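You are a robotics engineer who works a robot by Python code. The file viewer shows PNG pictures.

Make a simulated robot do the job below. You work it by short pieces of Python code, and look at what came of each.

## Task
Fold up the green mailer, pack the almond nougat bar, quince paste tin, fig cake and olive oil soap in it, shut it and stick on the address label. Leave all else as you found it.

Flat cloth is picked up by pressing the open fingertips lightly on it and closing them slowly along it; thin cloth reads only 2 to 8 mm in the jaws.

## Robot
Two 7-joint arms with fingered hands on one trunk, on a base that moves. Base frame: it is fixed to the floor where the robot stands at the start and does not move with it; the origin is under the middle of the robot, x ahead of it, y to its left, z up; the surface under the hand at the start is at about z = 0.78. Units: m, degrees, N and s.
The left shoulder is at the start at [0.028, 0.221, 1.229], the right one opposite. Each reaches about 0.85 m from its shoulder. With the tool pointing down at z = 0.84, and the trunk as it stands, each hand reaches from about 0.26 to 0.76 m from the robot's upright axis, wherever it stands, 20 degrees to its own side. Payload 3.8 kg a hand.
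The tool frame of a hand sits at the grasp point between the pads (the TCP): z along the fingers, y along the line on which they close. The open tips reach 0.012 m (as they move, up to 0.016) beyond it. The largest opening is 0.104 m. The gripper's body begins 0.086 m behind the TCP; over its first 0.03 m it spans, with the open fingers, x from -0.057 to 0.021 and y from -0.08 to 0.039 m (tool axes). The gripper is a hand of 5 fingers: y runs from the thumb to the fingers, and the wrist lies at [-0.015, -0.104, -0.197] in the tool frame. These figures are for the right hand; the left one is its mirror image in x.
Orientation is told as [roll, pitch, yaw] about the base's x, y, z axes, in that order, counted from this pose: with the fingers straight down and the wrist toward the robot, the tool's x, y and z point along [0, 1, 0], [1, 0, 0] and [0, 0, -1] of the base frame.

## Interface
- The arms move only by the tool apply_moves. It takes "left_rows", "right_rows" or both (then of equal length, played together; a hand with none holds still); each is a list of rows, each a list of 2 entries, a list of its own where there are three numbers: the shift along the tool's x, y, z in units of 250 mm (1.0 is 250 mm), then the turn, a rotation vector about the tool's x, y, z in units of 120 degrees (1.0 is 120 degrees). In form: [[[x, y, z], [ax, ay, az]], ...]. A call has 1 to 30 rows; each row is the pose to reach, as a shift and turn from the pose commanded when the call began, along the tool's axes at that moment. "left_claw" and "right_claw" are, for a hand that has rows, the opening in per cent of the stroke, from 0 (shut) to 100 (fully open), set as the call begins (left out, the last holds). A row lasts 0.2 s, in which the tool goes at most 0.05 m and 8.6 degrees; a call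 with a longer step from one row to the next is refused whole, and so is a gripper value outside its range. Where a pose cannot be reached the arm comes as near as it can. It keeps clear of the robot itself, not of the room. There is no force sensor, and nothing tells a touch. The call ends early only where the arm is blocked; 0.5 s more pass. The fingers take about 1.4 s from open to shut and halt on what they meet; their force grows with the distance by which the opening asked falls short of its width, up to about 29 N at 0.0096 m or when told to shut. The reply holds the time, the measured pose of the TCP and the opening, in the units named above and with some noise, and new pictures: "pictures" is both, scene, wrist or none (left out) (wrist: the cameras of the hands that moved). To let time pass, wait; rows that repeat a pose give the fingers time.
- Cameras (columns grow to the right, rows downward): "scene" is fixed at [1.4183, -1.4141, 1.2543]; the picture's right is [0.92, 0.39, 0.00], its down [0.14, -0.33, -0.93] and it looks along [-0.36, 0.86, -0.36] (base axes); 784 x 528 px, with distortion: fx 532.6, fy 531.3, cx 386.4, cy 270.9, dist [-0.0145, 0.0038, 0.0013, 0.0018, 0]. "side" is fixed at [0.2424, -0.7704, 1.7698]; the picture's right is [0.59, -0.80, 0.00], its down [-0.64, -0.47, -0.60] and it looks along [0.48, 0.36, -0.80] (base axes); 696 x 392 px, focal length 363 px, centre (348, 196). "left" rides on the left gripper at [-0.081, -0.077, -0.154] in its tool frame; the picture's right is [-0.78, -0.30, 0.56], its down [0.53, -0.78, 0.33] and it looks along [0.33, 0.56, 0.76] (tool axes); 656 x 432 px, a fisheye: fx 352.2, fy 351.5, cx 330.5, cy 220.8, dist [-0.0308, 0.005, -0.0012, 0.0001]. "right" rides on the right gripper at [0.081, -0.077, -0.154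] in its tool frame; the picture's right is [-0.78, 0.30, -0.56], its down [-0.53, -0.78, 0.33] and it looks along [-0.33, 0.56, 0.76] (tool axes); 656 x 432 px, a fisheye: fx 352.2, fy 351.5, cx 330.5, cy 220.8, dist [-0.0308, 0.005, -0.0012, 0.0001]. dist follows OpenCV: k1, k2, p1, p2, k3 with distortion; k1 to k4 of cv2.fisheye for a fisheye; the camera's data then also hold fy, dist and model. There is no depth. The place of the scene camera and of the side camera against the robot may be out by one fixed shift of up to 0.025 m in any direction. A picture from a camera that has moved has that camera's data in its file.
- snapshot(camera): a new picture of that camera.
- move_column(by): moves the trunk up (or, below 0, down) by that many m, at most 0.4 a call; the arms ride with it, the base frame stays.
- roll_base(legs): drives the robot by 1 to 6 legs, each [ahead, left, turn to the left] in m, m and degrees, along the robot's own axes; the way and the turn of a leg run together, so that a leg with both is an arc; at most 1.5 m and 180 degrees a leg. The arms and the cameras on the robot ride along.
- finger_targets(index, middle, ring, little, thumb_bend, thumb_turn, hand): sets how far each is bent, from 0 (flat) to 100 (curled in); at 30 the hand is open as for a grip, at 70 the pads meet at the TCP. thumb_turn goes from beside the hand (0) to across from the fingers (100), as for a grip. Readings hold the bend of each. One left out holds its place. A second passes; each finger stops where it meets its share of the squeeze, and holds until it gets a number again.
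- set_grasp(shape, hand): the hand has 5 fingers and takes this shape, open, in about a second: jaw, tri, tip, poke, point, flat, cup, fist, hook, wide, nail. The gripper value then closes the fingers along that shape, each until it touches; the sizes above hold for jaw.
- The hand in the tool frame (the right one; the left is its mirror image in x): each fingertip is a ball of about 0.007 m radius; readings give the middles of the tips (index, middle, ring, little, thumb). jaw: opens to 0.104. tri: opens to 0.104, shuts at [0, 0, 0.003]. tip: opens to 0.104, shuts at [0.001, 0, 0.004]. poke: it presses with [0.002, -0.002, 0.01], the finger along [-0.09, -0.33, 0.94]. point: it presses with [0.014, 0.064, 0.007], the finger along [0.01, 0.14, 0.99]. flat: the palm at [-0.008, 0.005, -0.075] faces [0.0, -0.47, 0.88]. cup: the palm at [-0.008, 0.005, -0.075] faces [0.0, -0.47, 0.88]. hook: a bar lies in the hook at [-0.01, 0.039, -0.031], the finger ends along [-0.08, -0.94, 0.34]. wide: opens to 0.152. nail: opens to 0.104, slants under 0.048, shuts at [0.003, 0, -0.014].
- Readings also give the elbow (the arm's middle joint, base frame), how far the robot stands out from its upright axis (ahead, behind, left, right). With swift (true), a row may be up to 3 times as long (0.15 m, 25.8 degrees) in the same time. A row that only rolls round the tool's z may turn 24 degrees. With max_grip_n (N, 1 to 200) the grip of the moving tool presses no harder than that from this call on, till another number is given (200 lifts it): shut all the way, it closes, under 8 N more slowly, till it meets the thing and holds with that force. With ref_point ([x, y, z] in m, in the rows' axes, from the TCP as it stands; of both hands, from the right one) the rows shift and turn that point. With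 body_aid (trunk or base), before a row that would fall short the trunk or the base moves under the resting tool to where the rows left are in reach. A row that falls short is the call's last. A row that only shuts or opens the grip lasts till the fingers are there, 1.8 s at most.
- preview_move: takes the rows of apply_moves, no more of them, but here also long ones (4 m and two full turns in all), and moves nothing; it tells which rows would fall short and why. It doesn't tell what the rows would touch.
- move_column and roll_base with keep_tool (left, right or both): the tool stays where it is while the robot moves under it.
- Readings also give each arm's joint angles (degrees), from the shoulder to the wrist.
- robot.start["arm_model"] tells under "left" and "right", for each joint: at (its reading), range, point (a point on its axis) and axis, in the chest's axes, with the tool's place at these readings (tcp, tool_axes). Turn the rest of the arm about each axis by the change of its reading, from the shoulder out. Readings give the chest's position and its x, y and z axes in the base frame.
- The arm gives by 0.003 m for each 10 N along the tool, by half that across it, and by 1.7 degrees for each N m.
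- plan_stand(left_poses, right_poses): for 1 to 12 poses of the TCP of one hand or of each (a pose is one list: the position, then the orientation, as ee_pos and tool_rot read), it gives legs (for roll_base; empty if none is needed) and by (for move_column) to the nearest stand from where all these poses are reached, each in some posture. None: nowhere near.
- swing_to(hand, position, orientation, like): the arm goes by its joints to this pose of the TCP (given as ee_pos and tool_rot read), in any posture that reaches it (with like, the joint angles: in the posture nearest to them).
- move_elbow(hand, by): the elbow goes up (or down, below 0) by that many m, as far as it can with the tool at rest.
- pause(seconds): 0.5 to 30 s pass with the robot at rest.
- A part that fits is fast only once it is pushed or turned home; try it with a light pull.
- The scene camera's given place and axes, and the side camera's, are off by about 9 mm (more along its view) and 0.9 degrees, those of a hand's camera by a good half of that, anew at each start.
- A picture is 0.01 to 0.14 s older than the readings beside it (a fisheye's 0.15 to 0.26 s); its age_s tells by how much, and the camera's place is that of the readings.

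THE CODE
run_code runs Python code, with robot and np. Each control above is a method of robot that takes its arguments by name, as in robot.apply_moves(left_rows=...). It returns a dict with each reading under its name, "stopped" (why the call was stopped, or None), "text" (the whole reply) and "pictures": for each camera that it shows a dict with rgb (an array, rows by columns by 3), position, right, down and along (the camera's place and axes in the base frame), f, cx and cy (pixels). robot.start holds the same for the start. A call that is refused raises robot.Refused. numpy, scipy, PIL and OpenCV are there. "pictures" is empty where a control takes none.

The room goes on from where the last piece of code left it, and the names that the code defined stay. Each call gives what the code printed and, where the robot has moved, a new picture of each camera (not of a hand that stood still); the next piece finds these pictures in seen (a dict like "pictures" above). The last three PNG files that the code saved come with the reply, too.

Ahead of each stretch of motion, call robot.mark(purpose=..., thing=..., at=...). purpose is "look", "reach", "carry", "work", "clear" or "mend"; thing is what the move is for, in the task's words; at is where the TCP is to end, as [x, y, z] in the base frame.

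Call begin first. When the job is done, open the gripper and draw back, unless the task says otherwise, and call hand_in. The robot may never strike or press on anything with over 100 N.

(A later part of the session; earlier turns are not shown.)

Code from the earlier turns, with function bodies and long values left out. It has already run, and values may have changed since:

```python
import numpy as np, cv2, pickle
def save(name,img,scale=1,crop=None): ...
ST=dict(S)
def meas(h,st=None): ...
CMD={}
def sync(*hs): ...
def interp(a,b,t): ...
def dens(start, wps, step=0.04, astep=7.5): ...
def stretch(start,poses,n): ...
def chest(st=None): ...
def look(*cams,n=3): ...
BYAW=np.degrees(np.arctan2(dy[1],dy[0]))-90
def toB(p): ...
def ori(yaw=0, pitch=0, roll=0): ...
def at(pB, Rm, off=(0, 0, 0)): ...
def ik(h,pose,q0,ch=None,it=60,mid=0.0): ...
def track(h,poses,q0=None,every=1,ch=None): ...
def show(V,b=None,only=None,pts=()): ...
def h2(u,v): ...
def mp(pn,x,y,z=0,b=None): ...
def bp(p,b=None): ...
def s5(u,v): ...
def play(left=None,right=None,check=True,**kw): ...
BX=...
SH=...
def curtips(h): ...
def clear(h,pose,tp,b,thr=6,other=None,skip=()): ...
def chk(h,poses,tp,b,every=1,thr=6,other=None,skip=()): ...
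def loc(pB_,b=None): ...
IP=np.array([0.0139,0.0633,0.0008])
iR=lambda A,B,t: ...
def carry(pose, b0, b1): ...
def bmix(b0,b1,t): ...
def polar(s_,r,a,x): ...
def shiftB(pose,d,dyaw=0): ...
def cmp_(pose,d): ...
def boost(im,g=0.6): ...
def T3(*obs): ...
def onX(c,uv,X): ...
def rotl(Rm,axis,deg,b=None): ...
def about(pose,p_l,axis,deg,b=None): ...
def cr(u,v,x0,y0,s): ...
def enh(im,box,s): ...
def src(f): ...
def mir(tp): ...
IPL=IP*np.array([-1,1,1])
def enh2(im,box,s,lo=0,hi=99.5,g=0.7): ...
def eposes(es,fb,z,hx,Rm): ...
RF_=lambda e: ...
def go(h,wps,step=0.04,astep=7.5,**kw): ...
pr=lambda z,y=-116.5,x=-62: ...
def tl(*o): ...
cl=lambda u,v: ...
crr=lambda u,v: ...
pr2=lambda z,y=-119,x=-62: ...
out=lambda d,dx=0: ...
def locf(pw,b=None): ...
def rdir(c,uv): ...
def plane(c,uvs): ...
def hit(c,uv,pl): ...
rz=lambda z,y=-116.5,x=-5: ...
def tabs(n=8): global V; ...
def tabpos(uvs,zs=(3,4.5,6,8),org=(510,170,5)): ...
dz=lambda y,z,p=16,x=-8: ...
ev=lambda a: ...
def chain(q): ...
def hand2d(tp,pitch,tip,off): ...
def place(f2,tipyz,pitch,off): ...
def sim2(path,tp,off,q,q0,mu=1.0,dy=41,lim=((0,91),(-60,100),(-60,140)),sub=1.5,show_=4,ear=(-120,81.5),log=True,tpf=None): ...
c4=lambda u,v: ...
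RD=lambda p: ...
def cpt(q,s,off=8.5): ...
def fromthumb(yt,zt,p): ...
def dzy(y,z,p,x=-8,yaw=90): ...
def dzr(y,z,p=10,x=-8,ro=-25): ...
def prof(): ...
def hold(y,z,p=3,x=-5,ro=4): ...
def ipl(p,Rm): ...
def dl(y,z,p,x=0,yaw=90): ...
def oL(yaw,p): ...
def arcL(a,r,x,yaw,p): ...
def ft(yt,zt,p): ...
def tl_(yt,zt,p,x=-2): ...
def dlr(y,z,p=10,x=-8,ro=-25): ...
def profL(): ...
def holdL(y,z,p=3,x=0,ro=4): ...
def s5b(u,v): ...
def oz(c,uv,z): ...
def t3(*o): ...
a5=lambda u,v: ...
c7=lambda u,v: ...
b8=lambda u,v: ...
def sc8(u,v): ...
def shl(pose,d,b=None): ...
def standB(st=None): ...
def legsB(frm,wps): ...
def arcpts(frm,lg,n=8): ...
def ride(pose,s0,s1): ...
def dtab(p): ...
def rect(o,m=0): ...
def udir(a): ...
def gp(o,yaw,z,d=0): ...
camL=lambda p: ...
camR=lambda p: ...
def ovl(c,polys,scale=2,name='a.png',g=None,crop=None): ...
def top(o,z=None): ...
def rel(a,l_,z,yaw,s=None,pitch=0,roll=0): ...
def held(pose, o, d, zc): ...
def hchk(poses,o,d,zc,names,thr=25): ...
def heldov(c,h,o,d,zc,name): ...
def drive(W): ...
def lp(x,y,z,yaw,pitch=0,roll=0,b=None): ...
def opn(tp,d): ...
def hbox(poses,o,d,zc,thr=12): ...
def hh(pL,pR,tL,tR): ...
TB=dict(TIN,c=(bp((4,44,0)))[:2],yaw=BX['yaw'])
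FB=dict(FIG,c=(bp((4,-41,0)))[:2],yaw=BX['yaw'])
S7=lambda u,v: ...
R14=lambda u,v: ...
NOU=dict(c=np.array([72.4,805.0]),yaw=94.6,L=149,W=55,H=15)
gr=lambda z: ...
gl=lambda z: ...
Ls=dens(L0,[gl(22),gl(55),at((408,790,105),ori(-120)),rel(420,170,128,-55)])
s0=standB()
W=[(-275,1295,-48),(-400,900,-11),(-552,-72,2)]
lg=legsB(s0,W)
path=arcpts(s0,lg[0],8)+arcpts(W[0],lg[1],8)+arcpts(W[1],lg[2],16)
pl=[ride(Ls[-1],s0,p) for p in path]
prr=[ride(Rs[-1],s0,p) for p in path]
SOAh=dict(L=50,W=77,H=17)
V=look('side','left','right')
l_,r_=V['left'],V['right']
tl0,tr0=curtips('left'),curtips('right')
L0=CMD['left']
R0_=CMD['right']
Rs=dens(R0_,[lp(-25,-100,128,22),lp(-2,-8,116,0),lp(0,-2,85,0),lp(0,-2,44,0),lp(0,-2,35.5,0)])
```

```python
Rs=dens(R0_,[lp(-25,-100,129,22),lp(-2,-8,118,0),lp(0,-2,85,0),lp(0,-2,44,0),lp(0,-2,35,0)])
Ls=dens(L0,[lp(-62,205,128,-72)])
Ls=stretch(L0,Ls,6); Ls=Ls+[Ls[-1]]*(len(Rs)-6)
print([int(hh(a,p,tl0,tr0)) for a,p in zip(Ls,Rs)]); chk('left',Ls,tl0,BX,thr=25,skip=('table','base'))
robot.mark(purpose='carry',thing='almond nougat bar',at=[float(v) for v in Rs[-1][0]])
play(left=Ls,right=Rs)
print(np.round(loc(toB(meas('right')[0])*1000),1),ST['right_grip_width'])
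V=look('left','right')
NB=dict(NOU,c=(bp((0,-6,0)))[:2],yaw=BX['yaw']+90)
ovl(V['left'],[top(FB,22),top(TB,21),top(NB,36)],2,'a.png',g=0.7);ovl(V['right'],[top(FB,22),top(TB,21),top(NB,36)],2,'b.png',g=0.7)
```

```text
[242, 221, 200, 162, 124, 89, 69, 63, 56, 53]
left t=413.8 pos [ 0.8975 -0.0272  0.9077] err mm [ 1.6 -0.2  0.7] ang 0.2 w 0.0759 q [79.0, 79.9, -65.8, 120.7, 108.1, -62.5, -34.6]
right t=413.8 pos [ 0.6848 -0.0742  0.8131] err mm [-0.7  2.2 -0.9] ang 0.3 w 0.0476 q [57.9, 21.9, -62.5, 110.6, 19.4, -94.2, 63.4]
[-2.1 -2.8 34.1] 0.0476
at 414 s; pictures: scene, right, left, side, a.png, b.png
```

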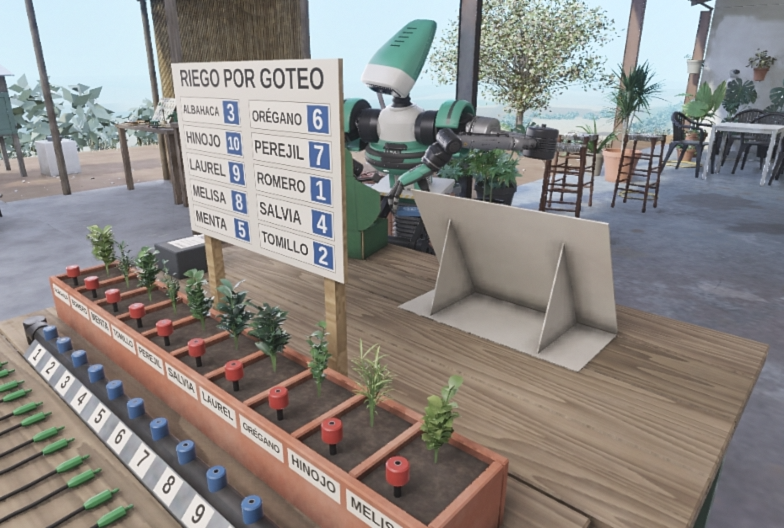

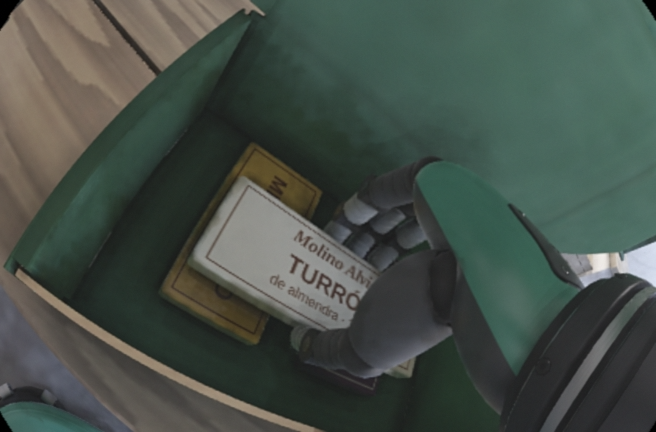

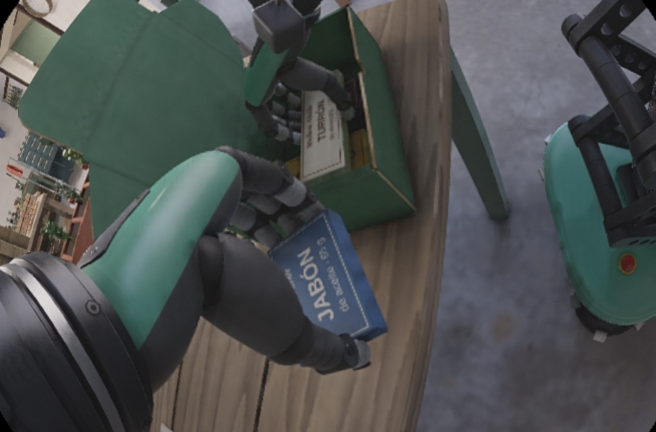

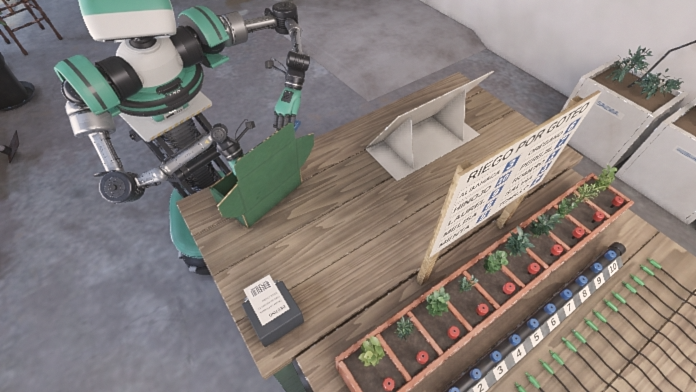

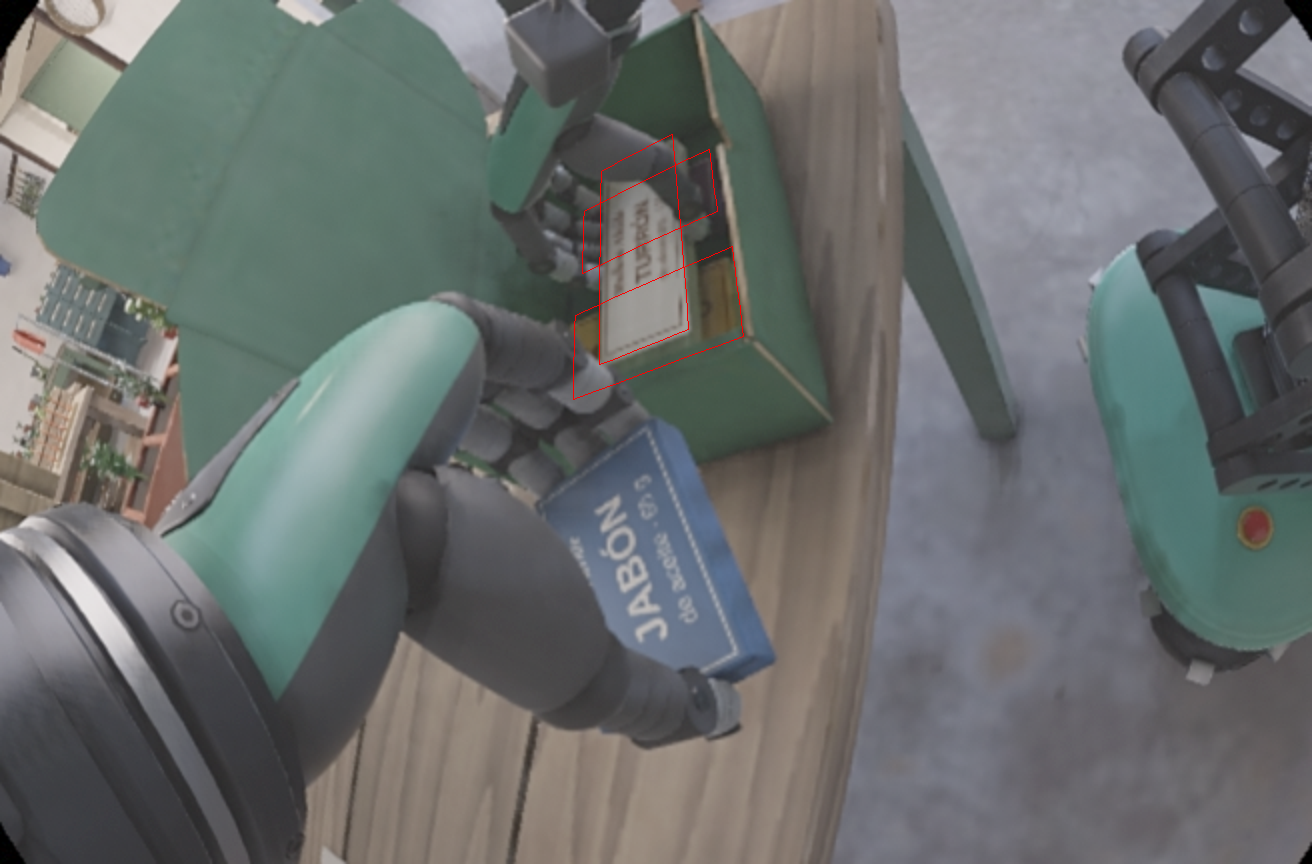

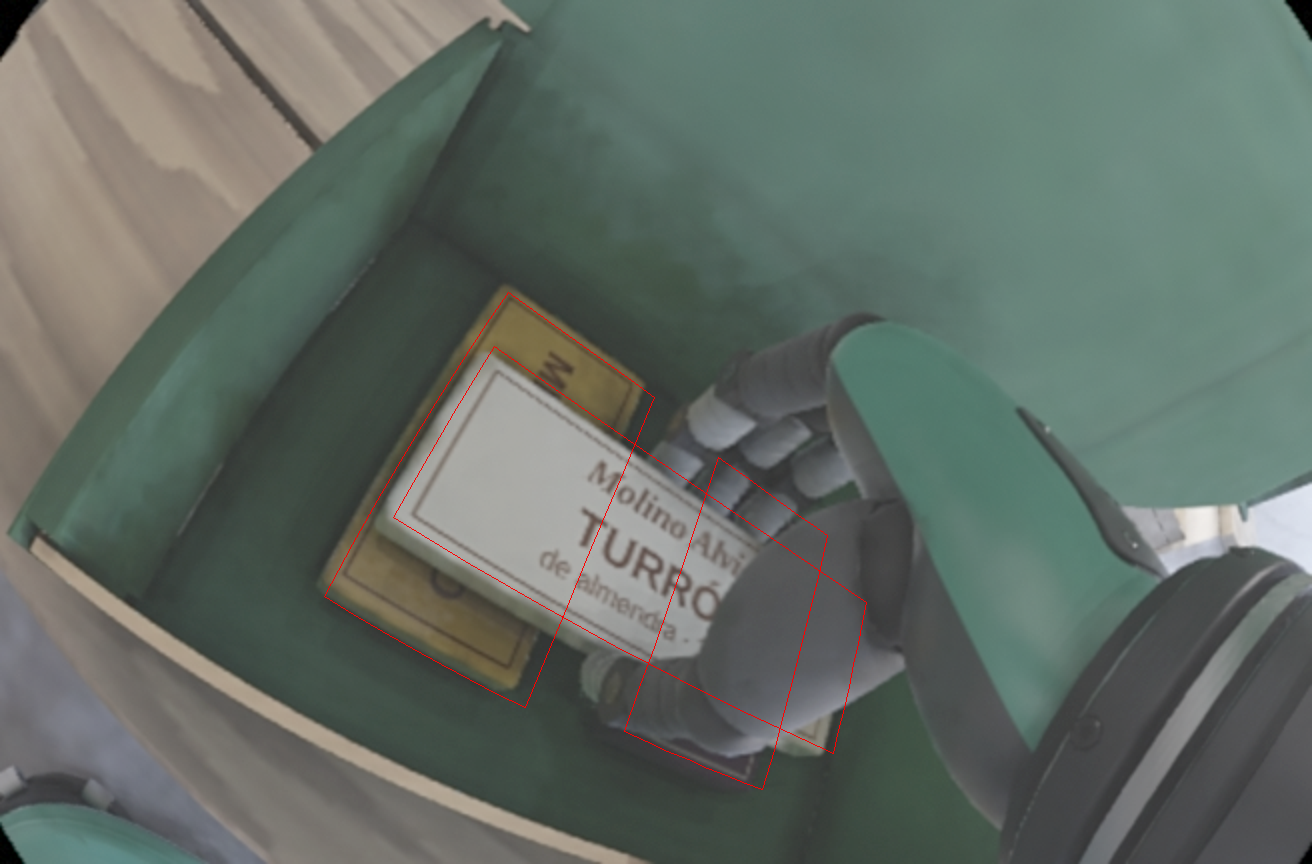

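```python
print({k:np.round(np.array(v),1).tolist() for k,v in SH.items()} if isinstance(SH,dict) else SH)
print(IP,IPL)
print(mp('dR',162+110,-170,-8.5,BX), mp('lid',317,0,0,BX), mp('lid',162,0,0,BX), mp('tuck',394,0,0,dict(BX,lid=58,tuck=104)))
print(loc(mp('lid',162,0,0,BX)) if np.max(np.abs(mp('lid',162,0,0,BX)))>5 else locf(mp('lid',162,0,0,BX)))
print(np.round(ori(90,20,0),3), np.round(ori(90,0,20),3))
```

```text
{'jaw': [[5.5, 57.6, 3.4], [-11.3, 59.0, 4.5], [-28.0, 59.0, 0.4], [-43.0, 57.0, -19.0], [0.0, -59.5, 2.0]], 'wide': [[6.0, 83.0, -14.0], [-11.0, 83.0, -12.7], [-28.0, 83.0, -16.0], [-46.0, 78.0, -37.0], [1.0, -83.0, -15.0]], 'shut': [[7.0, 5.0, 4.0], [-11.0, 5.0, 4.0], [-27.5, 5.0, 0.0], [-42.0, 6.0, -12.0], [0.0, -9.0, 3.0]], 'flat': [[12.5, 96.3, -24.5], [-10.5, 106.0, -19.0], [-33.0, 96.5, -23.7], [-53.0, 76.0, -37.0], [40.0, 42.0, -48.0]], 'j76': [[6.1, 64.0, -0.1], [-10.8, 65.6, 0.2], [-28.7, 65.8, -3.5], [-44.3, 63.2, -23.4], [-0.4, -65.1, -1.5]], 'j50': [[6.1, 31.0, 3.8], [-11.3, 31.0, 3.2], [-27.3, 32.3, 0.4], [-42.4, 33.0, -12.5], [0.0, -32.7, 2.6]], 'point': [[13.9, 63.3, 0.8], [-9.3, -8.3, -53.4], [-25.3, -8.9, -59.8], [-37.1, -10.4, -60.5], [18.2, 32.8, -28.8]]}
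[0.0139 0.0633 0.0008] [-0.0139  0.0633  0.0008]
[  81.7231 -225.0991  193.8415] [ 63.6156 -55.9985 239.3867] [ 50.9543 -56.995   84.9079] [-103.2189  -69.1287  101.117 ]
[82.9098 -0.     84.9079]
[[ 0.138  0.931  0.339]
 [ 0.99  -0.13  -0.047]
 [ 0.     0.342 -0.94 ]] [[ 0.13   0.99   0.047]
 [ 0.931 -0.138  0.339]
 [ 0.342  0.    -0.94 ]]
at 414 s; pictures: none, as the robot has not moved
```

```python
def RZ(a):
    a=np.radians(a); return np.array([[np.cos(a),-np.sin(a),0],[np.sin(a),np.cos(a),0],[0,0,1]])
def hug(h,psi,tau,rho=0,b=None):
    b=b or BX
    p,t,r=np.radians([psi,tau,rho])
    z=np.array([np.cos(t)*np.cos(p),np.cos(t)*np.sin(p),-np.sin(t)]); x=np.array([np.sin(t)*np.cos(p),np.sin(t)*np.sin(p),np.cos(t)]); y=np.cross(z,x)
    x,y=np.cos(r)*x+np.sin(r)*y,-np.sin(r)*x+np.cos(r)*y
    M=np.diag([1,-1,1.])
    Rm=np.c_[x,y,z] if h=='right' else np.c_[-M@x,M@y,M@z]
    return RZ(BYAW+b['yaw'])@Rm
def wof(phi): return 63-9*phi/45 if phi<45 else 54-8.5*np.radians(phi-45)
def flap(h,phi,lid,s=108,w=None,off=8.5,psi=105,tau=20,rho=0,b=None):
    b=b or BX; w=wof(max(phi,0)) if w is None else w
    pn,sg=('dR',-1) if h=='right' else ('dL',1)
    p=mp(pn,162+s,sg*(112+w),-off,dict(b,lid=lid,**{pn:phi}))
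    return at(p,hug(h,psi,tau,rho,b),IP if h=='right' else IPL)
seq=[(0,-2,25),(0,-2,8.5),(20,2,8.5),(45,4,8.5),(70,4,8.5),(96,4,8.5),(96,25,8.5),(96,45,8.5),(96,60,8.5)]
for h in ('right','left'):
    P_=[flap(h,f_,l_,off=o_) for f_,l_,o_ in seq]
    for (f_,l_,o_),p in zip(seq,P_):
        b_=dict(BX,lid=l_,dR=f_,dL=f_)
        print(h,f_,l_,np.round(locf(p[0]+p[1]@(IP if h=='right' else IPL))),clear(h,p,np.array(SH['point']),b_,thr=12))
    q=ik(h,P_[0],np.array(ST[h+'_joint angles'],float)); q=q[0] if isinstance(q,tuple) else q
    track(h,dens(P_[0],P_[1:]),q0=q,every=4)
```

```text
right 0 -2 [ 117. -175.  188.] {}
right 0 -2 [ 100. -175.  190.] {'indexT/dR': 0, 'index2/dR': 0}
right 20 2 [  72. -170.  191.] {'indexT/dR': 0, 'index2/dR': 2}
right 45 4 [  48. -156.  190.] {'indexT/dR': 0, 'index2/dR': 5}
right 70 4 [  36. -137.  190.] {'indexT/dR': 0, 'index2/dR': 7}
right 96 4 [  33. -116.  190.] {'indexT/dR': 0, 'index2/dR': 7}
right 96 25 [  -2. -116.  165.] {'indexT/dR': 0, 'index2/dR': 7}
right 96 45 [ -25. -116.  131.] {'indexT/dR': 0, 'index2/dR': 7}
right 96 60 [ -33. -116.  102.] {'indexT/dR': 0, 'index2/dR': 7, 'indexT/iR': 8, 'indexT/sR': 10, 'index2/sR': 10, 'index2/iR': 11}
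0 [ 39  49 -15  90 116 -65  14] err 0.0000 elbow [-328. -521.  160.] wrist [ -11. -471.  232.]
4 [ 24  55 -12 111 114 -53  22] err 0.0000 elbow [-377. -544.  160.] wrist [ -82. -417.  232.]
8 [  2  56  -2 119 116 -48  12] err 0.0000 elbow [-441. -553.  154.] wrist [-140. -421.  174.]
9 [ -1  53  -2 118 116 -48   7] err 0.0000 elbow [-454. -547.  145.] wrist [-149. -422.  144.]
left 0 -2 [117. 175. 188.] {}
left 0 -2 [100. 175. 190.] {'indexT/dL': 0, 'index2/dL': 0}
left 20 2 [ 72. 170. 191.] {'indexT/dL': 0, 'index2/dL': 2}
left 45 4 [ 48. 156. 190.] {'indexT/dL': 0, 'index2/dL': 5}
left 70 4 [ 36. 137. 190.] {'indexT/dL': 0, 'index2/dL': 7}
left 96 4 [ 33. 116. 190.] {'indexT/dL': 0, 'index2/dL': 7}
left 96 25 [ -2. 116. 165.] {'indexT/dL': 0, 'index2/dL': 7}
left 96 45 [-25. 116. 131.] {'indexT/dL': 0, 'index2/dL': 7}
left 96 60 [-33. 116. 102.] {'indexT/dL': 0, 'index2/dL': 7, 'indexT/iL': 8, 'indexT/sL': 10, 'index2/sL': 10, 'index2/iL': 11}
0 [ 68  74 -65  94 154 -46  -6] err 0.0000 elbow [-395.  406.  273.] wrist [-75. 342. 232.]
4 [ 64  81 -66 115 154 -31  -4] err 0.0000 elbow [-430.  416.  290.] wrist [-137.  278.  232.]
8 [ 10  85 -24 122 163 -27 -22] err 0.0001 elbow [-467.  419.  286.] wrist [-194.  273.  174.]
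9 [  5  83 -24 121 163 -27 -27] err 0.0000 elbow [-471.  417.  270.] wrist [-203.  272.  144.]
at 414 s; pictures: none, as the robot has not moved
```

```python
ch0=chest(); print(ch0 if not isinstance(ch0,tuple) else [np.round(c,3).tolist() for c in ch0]); print(robot.start['chest position'],robot.start['chest axes'],robot.start.get('robot x, y, heading'))
TT=np.array([0.0,-0.0595,0.002])
def tuckp(phi,lid,r,pitch,yaw=-20,roll=0,y=25,off=8.5,b=None,tt=None):
    b=b or BX
    p=mp('tuck',317+r,y,-off,dict(b,lid=lid,tuck=phi))
    return at(p,ori(b['yaw']+yaw,pitch,roll),TT if tt is None else tt)
print(np.round(RZ(-BYAW)@ori(0,0,20),2))
q0=np.array(ST['left_joint angles'],float)
for yaw,roll,p0,p1 in [(-20,0,0,25),(-20,-25,0,25),(-20,25,0,25),(-40,-15,0,25),(-20,-25,-15,25)]:
    P_=[tuckp(f_,l_,r_,p_,yaw,roll) for f_,l_,r_,p_ in [(0,57.7,70,p0),(50,57.7,65,(p0+p1)/2),(106,57.7,59,p1-5),(105,65.7,59,p1)]]
    print(yaw,roll,p0,p1); track('left',dens(lp(-62,205,128,-72),[P_[0]]),every=100); 
    q=track('left',dens(lp(-62,205,128,-72),P_),every=100)
```

```text
[[0.723, 0.398, 1.109], [[-0.088, 0.996, -0.017], [-0.977, -0.089, -0.192], [-0.193, -0.0, 0.981]]]
[-0.0111, -0.0, 1.232] [[0.9979, 0.0, -0.0641], [0.0, 1.0, 0.0001], [0.0641, -0.0001, 0.9979]] [-0.0022, 0.0012, 0.2]
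[[ 0.    1.    0.  ]
 [ 0.94 -0.    0.34]
 [ 0.34  0.   -0.94]]
-20 0 0 25
0 [ 81  76 -66 124 100 -61 -18] err 0.0001 elbow [-399.  410.  302.] wrist [-143.  206.  339.]
6 [100  36 -71 121  65 -90  63] err 0.0001 elbow [-233.  290.  327.] wrist [-169.  -20.  420.]
0 [ 81  76 -66 124 100 -61 -18] err 0.0001 elbow [-399.  410.  302.] wrist [-143.  206.  339.]
11 [ 85  46 -88 136  15 -74  79] err 0.0000 elbow [-274.  329.  260.] wrist [-226.    3.  261.]
-20 -25 0 25
0 [ 80  77 -66 122 105 -61 -23] err 0.0000 elbow [-401.  411.  301.] wrist [-135.  219.  334.]
7 [ 93  50 -68 124  76 -66  64] err 0.0000 elbow [-283.  346.  304.] wrist [-147.   60.  395.]
0 [ 80  77 -66 122 105 -61 -23] err 0.0000 elbow [-401.  411.  301.] wrist [-135.  219.  334.]
12 [ 70  60 -75 133  22 -39  79] err 0.0000 elbow [-341.  374.  241.] wrist [-193.   80.  238.]
-20 25 0 25
0 [ 82  77 -66 126  97 -62 -19] err 0.0002 elbow [-401.  411.  303.] wrist [-149.  201.  340.]
7 [ 104   21  -78  117   54 -110   57] err 0.0001 elbow [-201.  221.  343.] wrist [-192. -102.  408.]
0 [ 82  77 -66 126  97 -62 -19] err 0.0002 elbow [-401.  411.  303.] wrist [-149.  201.  340.]
12 [  96   26 -100  129   15 -103   79] err 0.0000 elbow [-210.  244.  295.] wrist [-243.  -81.  250.]
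-40 -15 0 25
0 [ 81  75 -66 122 103 -62 -21] err 0.0000 elbow [-390.  407.  299.] wrist [-134.  205.  339.]
5 [ 95  43 -69 117  83 -69  41] err 0.0000 elbow [-257.  320.  310.] wrist [-128.   34.  409.]
0 [ 81  75 -66 122 103 -62 -21] err 0.0000 elbow [-390.  407.  299.] wrist [-134.  205.  339.]
10 [ 72  58 -74 129  45 -34  47] err 0.0001 elbow [-328.  367.  243.] wrist [-169.   79.  251.]
-20 -25 -15 25
0 [ 81  76 -66 121 104 -63 -22] err 0.0000 elbow [-397.  409.  300.] wrist [-132.  217.  334.]
8 [ 95  44 -70 113  87 -75  61] err 0.0000 elbow [-259.  322.  309.] wrist [-102.   48.  401.]
0 [ 81  76 -66 121 104 -63 -22] err 0.0000 elbow [-397.  409.  300.] wrist [-132.  217.  334.]
14 [ 71  60 -76 133  22 -39  80] err 0.0000 elbow [-341.  375.  242.] wrist [-193.   80.  238.]
at 414 s; pictures: none, as the robot has not moved
```

```python
def tipat(h,p_l,Rm,off=None):
    return at(bp(p_l),Rm,(IP if h=='right' else IPL) if off is None else off)
robot.mark(purpose='clear',thing='almond nougat bar',at=[float(v) for v in tipat('right',(85,-235,190),hug('right',105,20))[0]])
play(right=[lp(0,-2,33.8,0)],rc=64)
tr1=curtips('right'); print(np.round(tr1,1).tolist())
R0_=CMD['right'];L0=CMD['left']
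RI=tipat('right',(85,-235,190),hug('right',105,20))
mid=lp(-25,-150,160,0); mid=(mid[0],interp(lp(0,0,0,0),RI,0.45)[1])
Rs=dens(R0_,[lp(0,-2,46,0),lp(-4,-6,112,0),mid,RI],astep=8.3)
Ls=dens(L0,[lp(-30,110,128,-84),lp(-9,8,116,-90),lp(-8,1,90,-90),lp(-8,1,57,-90),lp(-8,1,48.5,-90)])
Ls=[L0]*5+Ls
n=max(len(Ls),len(Rs)); Rs=Rs+[Rs[-1]]*(n-len(Rs)); Ls=Ls+[Ls[-1]]*(n-len(Ls))
print(n,[int(hh(a,b_,tl0,tr1)) for a,b_ in zip(Ls,Rs)])
chk('right',Rs,tr1,BX,thr=14,skip=('table','base'));chk('left',Ls,tl0,BX,thr=14,skip=('table','base')); hbox(Ls,SOAh,6,14.5)
track('right',Rs,every=5);track('left',Ls,every=5)
```

```text
right t=414.5 pos [ 0.6853 -0.0757  0.8121] err mm [-0.2  0.7 -0.7] ang 0.3 w 0.0529 q [57.8, 22.0, -62.6, 110.6, 19.3, -93.9, 63.4]
[[7.1, 33.5, 3.8], [-11.3, 33.2, 3.7], [-27.5, 34.2, -0.2], [-43.1, 28.6, -11.8], [0.0, -37.4, 2.9]]
14 [57, 69, 85, 149, 214, 211, 210, 198, 185, 173, 161, 182, 193, 196]
0 [ 59  22 -62 111  20 -96  63] err 0.0000 elbow [-235. -386.  144.] wrist [-134.  -89.  243.]
5 [ 45  45 -26 126  56 -83  52] err 0.0002 elbow [-306. -504.  159.] wrist [-124. -286.  326.]
10 [ 31  46   0  95 104 -75  17] err 0.0001 elbow [-349. -517.  141.] wrist [ -40. -502.  254.]
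13 [ 34  43   1  85 110 -79  13] err 0.0001 elbow [-336. -507.  138.] wrist [ -21. -532.  231.]
0 [ 79  79 -66 120 108 -62 -34] err 0.0000 elbow [-413.  414.  303.] wrist [-136.  238.  325.]
5 [ 80  72 -66 118 106 -64 -34] err 0.0000 elbow [-380.  403.  292.] wrist [-115.  209.  325.]
10 [ 85  38 -72  98  98 -68 -33] err 0.0000 elbow [-246.  297.  263.] wrist [-35.  49. 313.]
13 [ 79  36 -75  96  94 -62 -36] err 0.0001 elbow [-250.  290.  237.] wrist [-33.  42. 246.]
at 415 s; pictures: scene, right, side
```

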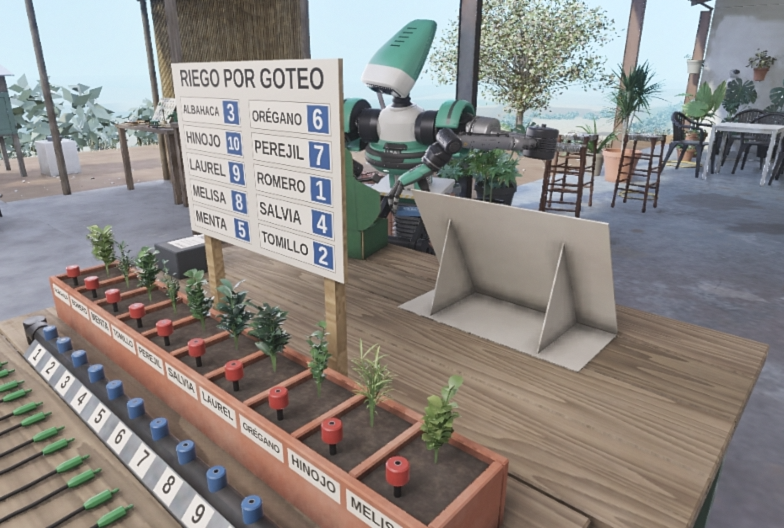

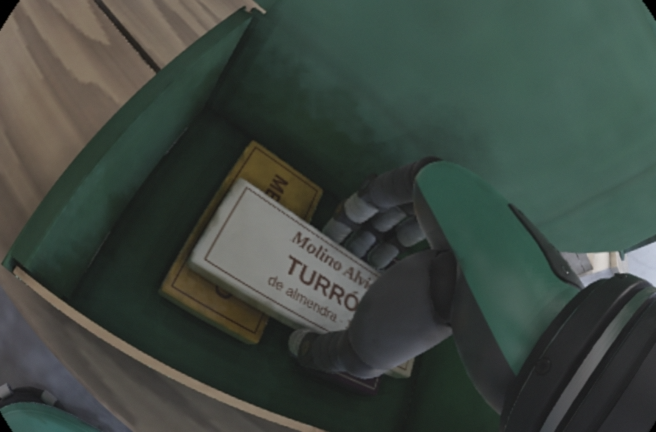

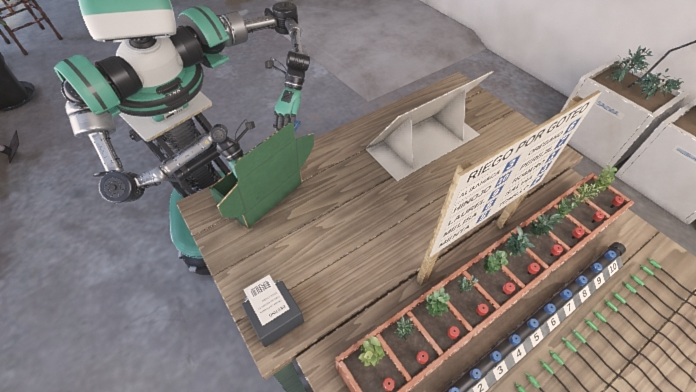

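```python
V=look('right'); print(ST['right_grip_width'],ST['time_s'])
robot.mark(purpose='carry',thing='olive oil soap',at=[float(v) for v in Ls[-1][0]])
if ST['right_grip_width']>0.058:
    play(left=Ls,right=Rs)
    print(np.round(loc(toB(meas('left')[0])*1000),1),ST['left_grip_width'])
    V=look('left','right','side')
    NB=dict(NOU,c=(bp((-2,-6,0)))[:2],yaw=BX['yaw']+90)
    ovl(V['left'],[top(NB,35)],2,'a.png',g=0.7); save('b.png',V['right']['rgb'],2)
```

```text
0.0529 414.5
at 415 s; pictures: none, as the robot has not moved
```

```python
r=robot.snapshot(camera='right'); print({k:v for k,v in r.items() if k in('time_s','right_grip_width','right_bend','right_fingertips')}); print(r['text'][:300])
save('a.png',boost(r['pictures']['right']['rgb'],0.7),2)
```

```text
{}
taken
at 415 s; pictures: a.png
```

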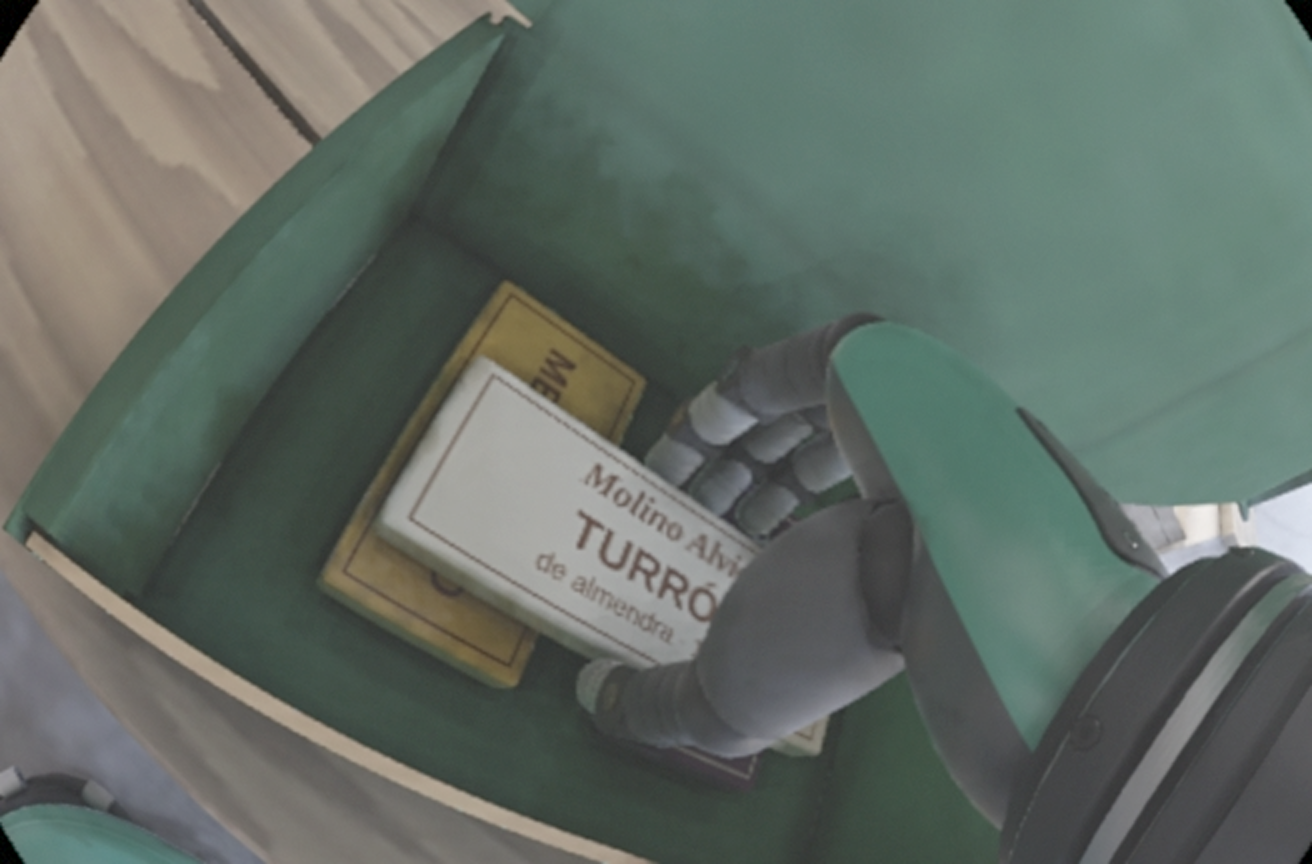

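```python
robot.mark(purpose='clear',thing='almond nougat bar',at=[float(v) for v in RI[0]])
play(right=[CMD['right']],rc=66)
print(ST['right_grip_width'])
if ST['right_grip_width']>0.062:
    robot.mark(purpose='carry',thing='olive oil soap',at=[float(v) for v in Ls[-1][0]])
    play(left=Ls,right=Rs)
    print(np.round(loc(toB(meas('left')[0])*1000),1),ST['left_grip_width'])
    V=look('left','right','side')
    NB=dict(NOU,c=(bp((-2,-6,0)))[:2],yaw=BX['yaw']+90)
    ovl(V['left'],[top(NB,35)],2,'a.png',g=0.7); save('b.png',V['right']['rgb'],2)
```

```text
right t=415.3 pos [ 0.6851 -0.0758  0.8122] err mm [-0.4  0.6 -0.6] ang 0.3 w 0.07 q [57.8, 22.0, -62.5, 110.6, 19.3, -94.0, 63.4]
0.07
left t=418.5 pos [ 0.6893 -0.0685  0.8275] err mm [0.3 0.1 0. ] ang 0.5 w 0.074 q [80.1, 36.8, -76.2, 96.1, 94.4, -61.8, -36.4]
right t=418.5 pos [ 0.4298 -0.0853  0.9535] err mm [ 0.   0.9 -2.7] ang 0.2 w 0.0703 q [33.6, 41.8, 1.7, 85.8, 108.8, -79.7, 12.7]
[-8.1  1.3 48.5] 0.074
at 419 s; pictures: scene, right, left, side, a.png, b.png
```

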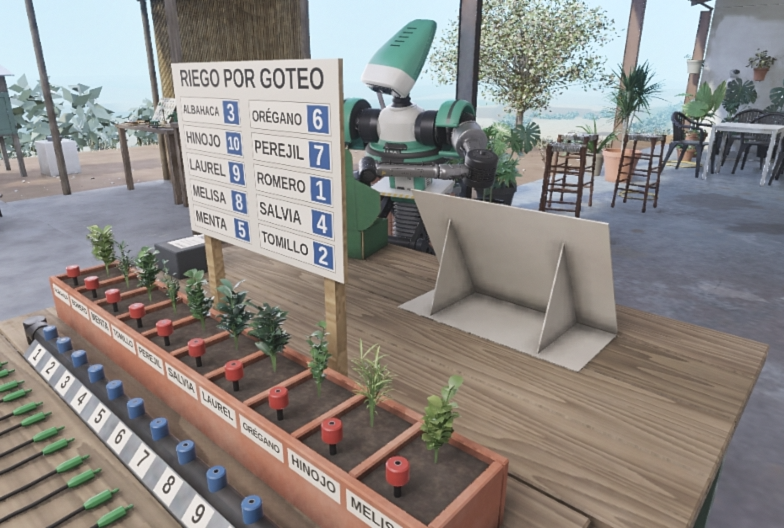

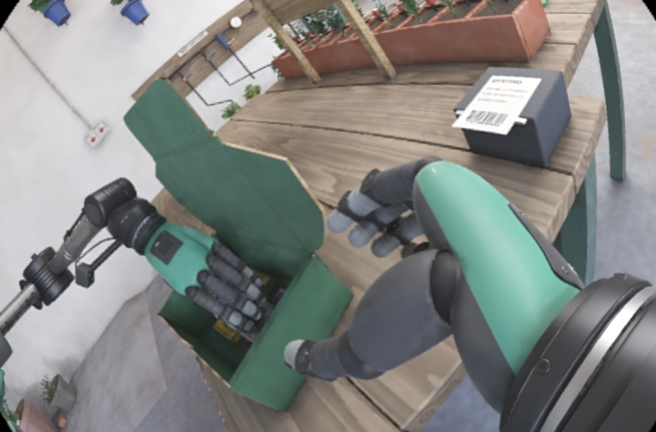

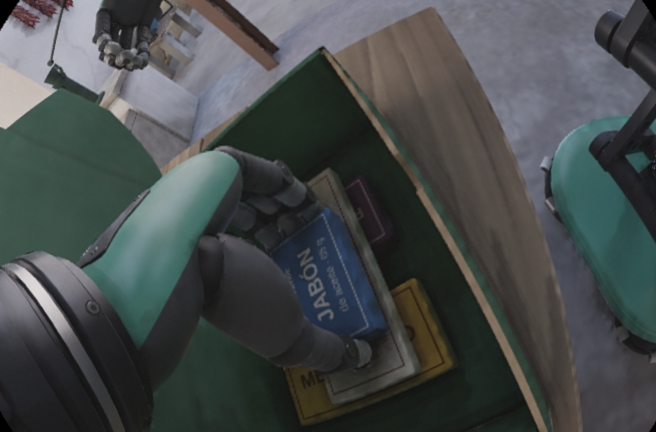

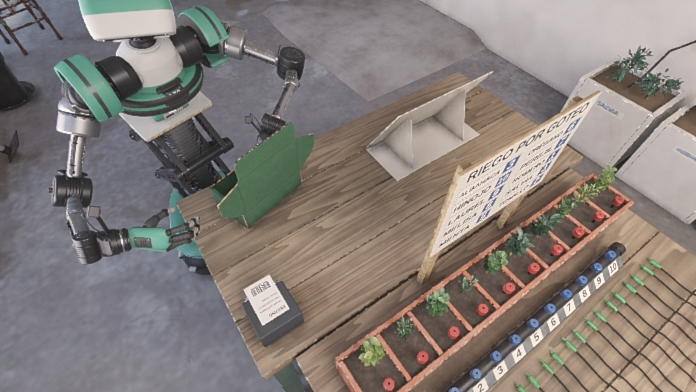

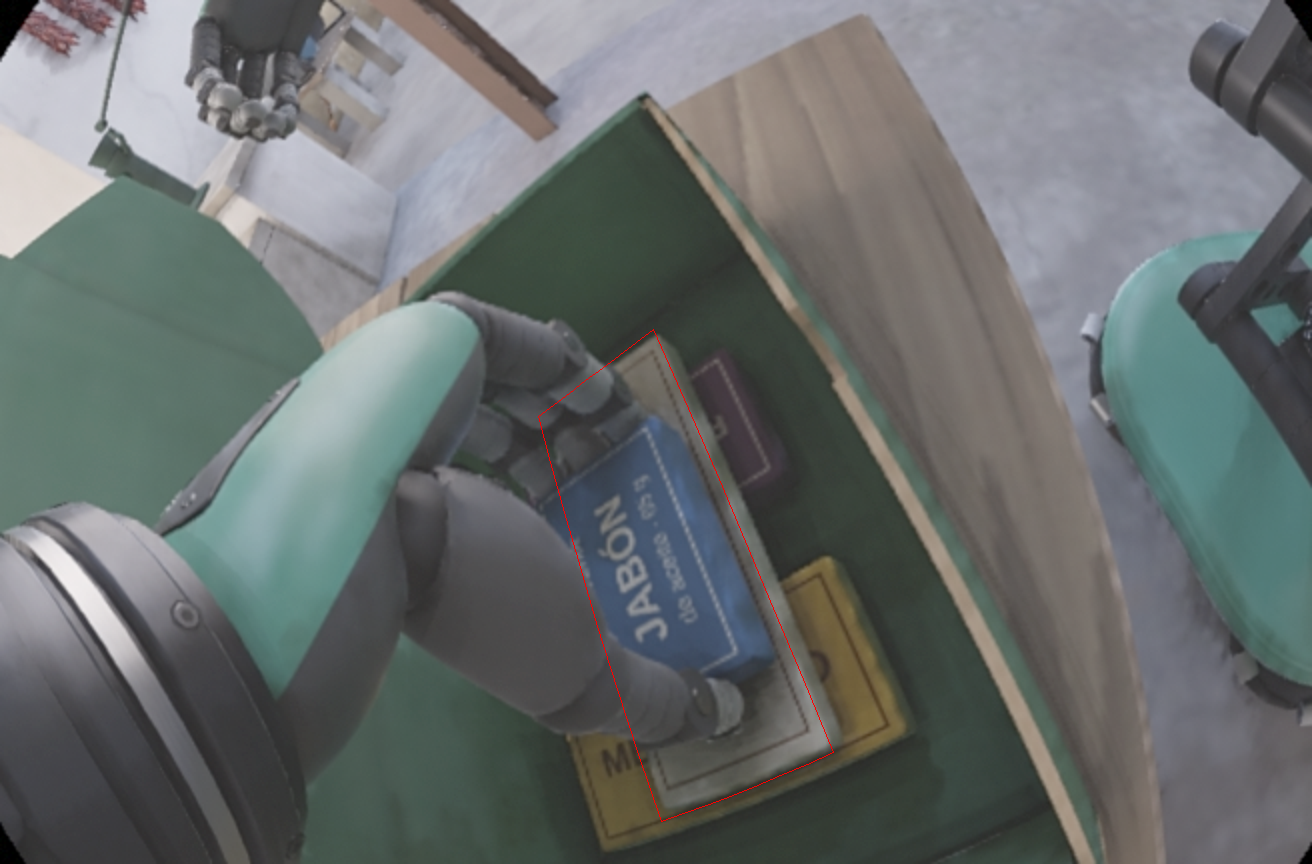

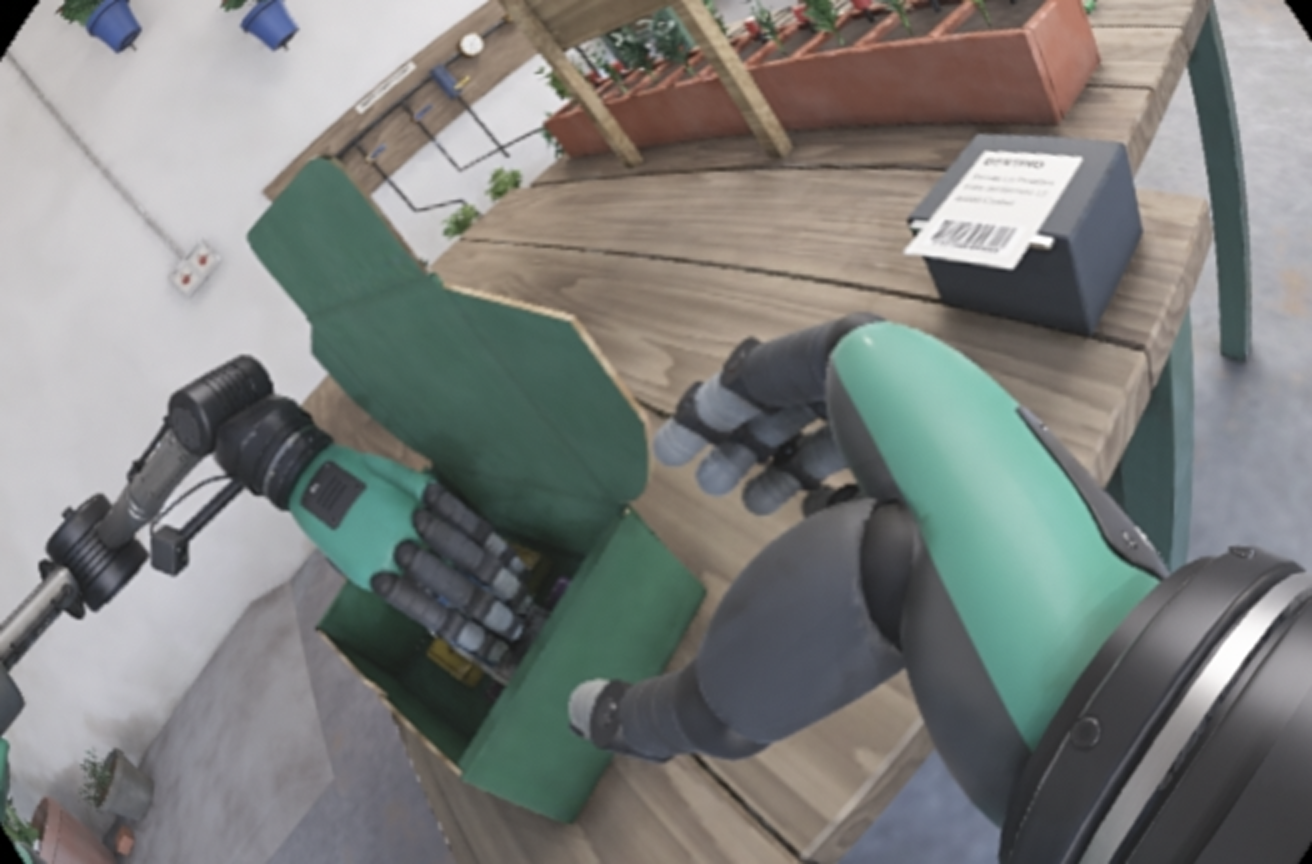

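```python
LI=tipat('left',(85,235,190),hug('left',105,20))
robot.mark(purpose='clear',thing='olive oil soap',at=[float(v) for v in LI[0]])
play(left=[CMD['left']],lc=92)
print(ST['left_grip_width']); tl1=curtips('left')
L0=CMD['left']
mid=lp(-22,130,160,0); mid=(mid[0],interp(L0,LI,0.45)[1])
Ls=dens(L0,[lp(-8,1,60,-90),lp(-12,10,118,-90),mid,LI],astep=8.3)
chk('left',Ls,tl1,BX,thr=14,skip=('table','base')); track('left',Ls,every=4)
if ST['left_grip_width']>0.088:
    play(left=Ls)
    V=look('left','right','side'); show(V,BX)
```

```text
left t=419.8 pos [ 0.6888 -0.0668  0.8272] err mm [-0.2  1.8 -0.3] ang 0.4 w 0.0935 q [80.1, 36.8, -76.1, 96.2, 94.4, -61.8, -36.4]
0.0935
left 11 {'ring2/dL': 9, 'ring1/dL': 9, 'littleT/dL': 11, 'little2/dL': 11}
left 12 {'ring2/dL': 14}
0 [ 81  37 -76  96  95 -63 -36] err 0.0002 elbow [-248.  291.  243.] wrist [-33.  42. 257.]
4 [ 82  47 -68 101 107 -66 -29] err 0.0000 elbow [-279.  334.  262.] wrist [-37. 117. 312.]
8 [ 73  64 -61 102 127 -62 -23] err 0.0000 elbow [-351.  386.  265.] wrist [-57. 242. 295.]
12 [ 65  73 -58  94 145 -58 -18] err 0.0000 elbow [-394.  404.  271.] wrist [-71. 344. 255.]
15 [ 60  78 -58  90 158 -54 -11] err 0.0000 elbow [-420.  413.  280.] wrist [-95. 401. 231.]
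left t=423.5 pos [ 0.9423 -0.1169  0.9569] err mm [0.1 0.3 0.7] ang 0.2 w 0.0936 q [57.9, 78.9, -55.4, 90.7, 158.4, -53.8, -10.8]
at 423 s; pictures: scene, left, side, a.png, b.png, c.png
```

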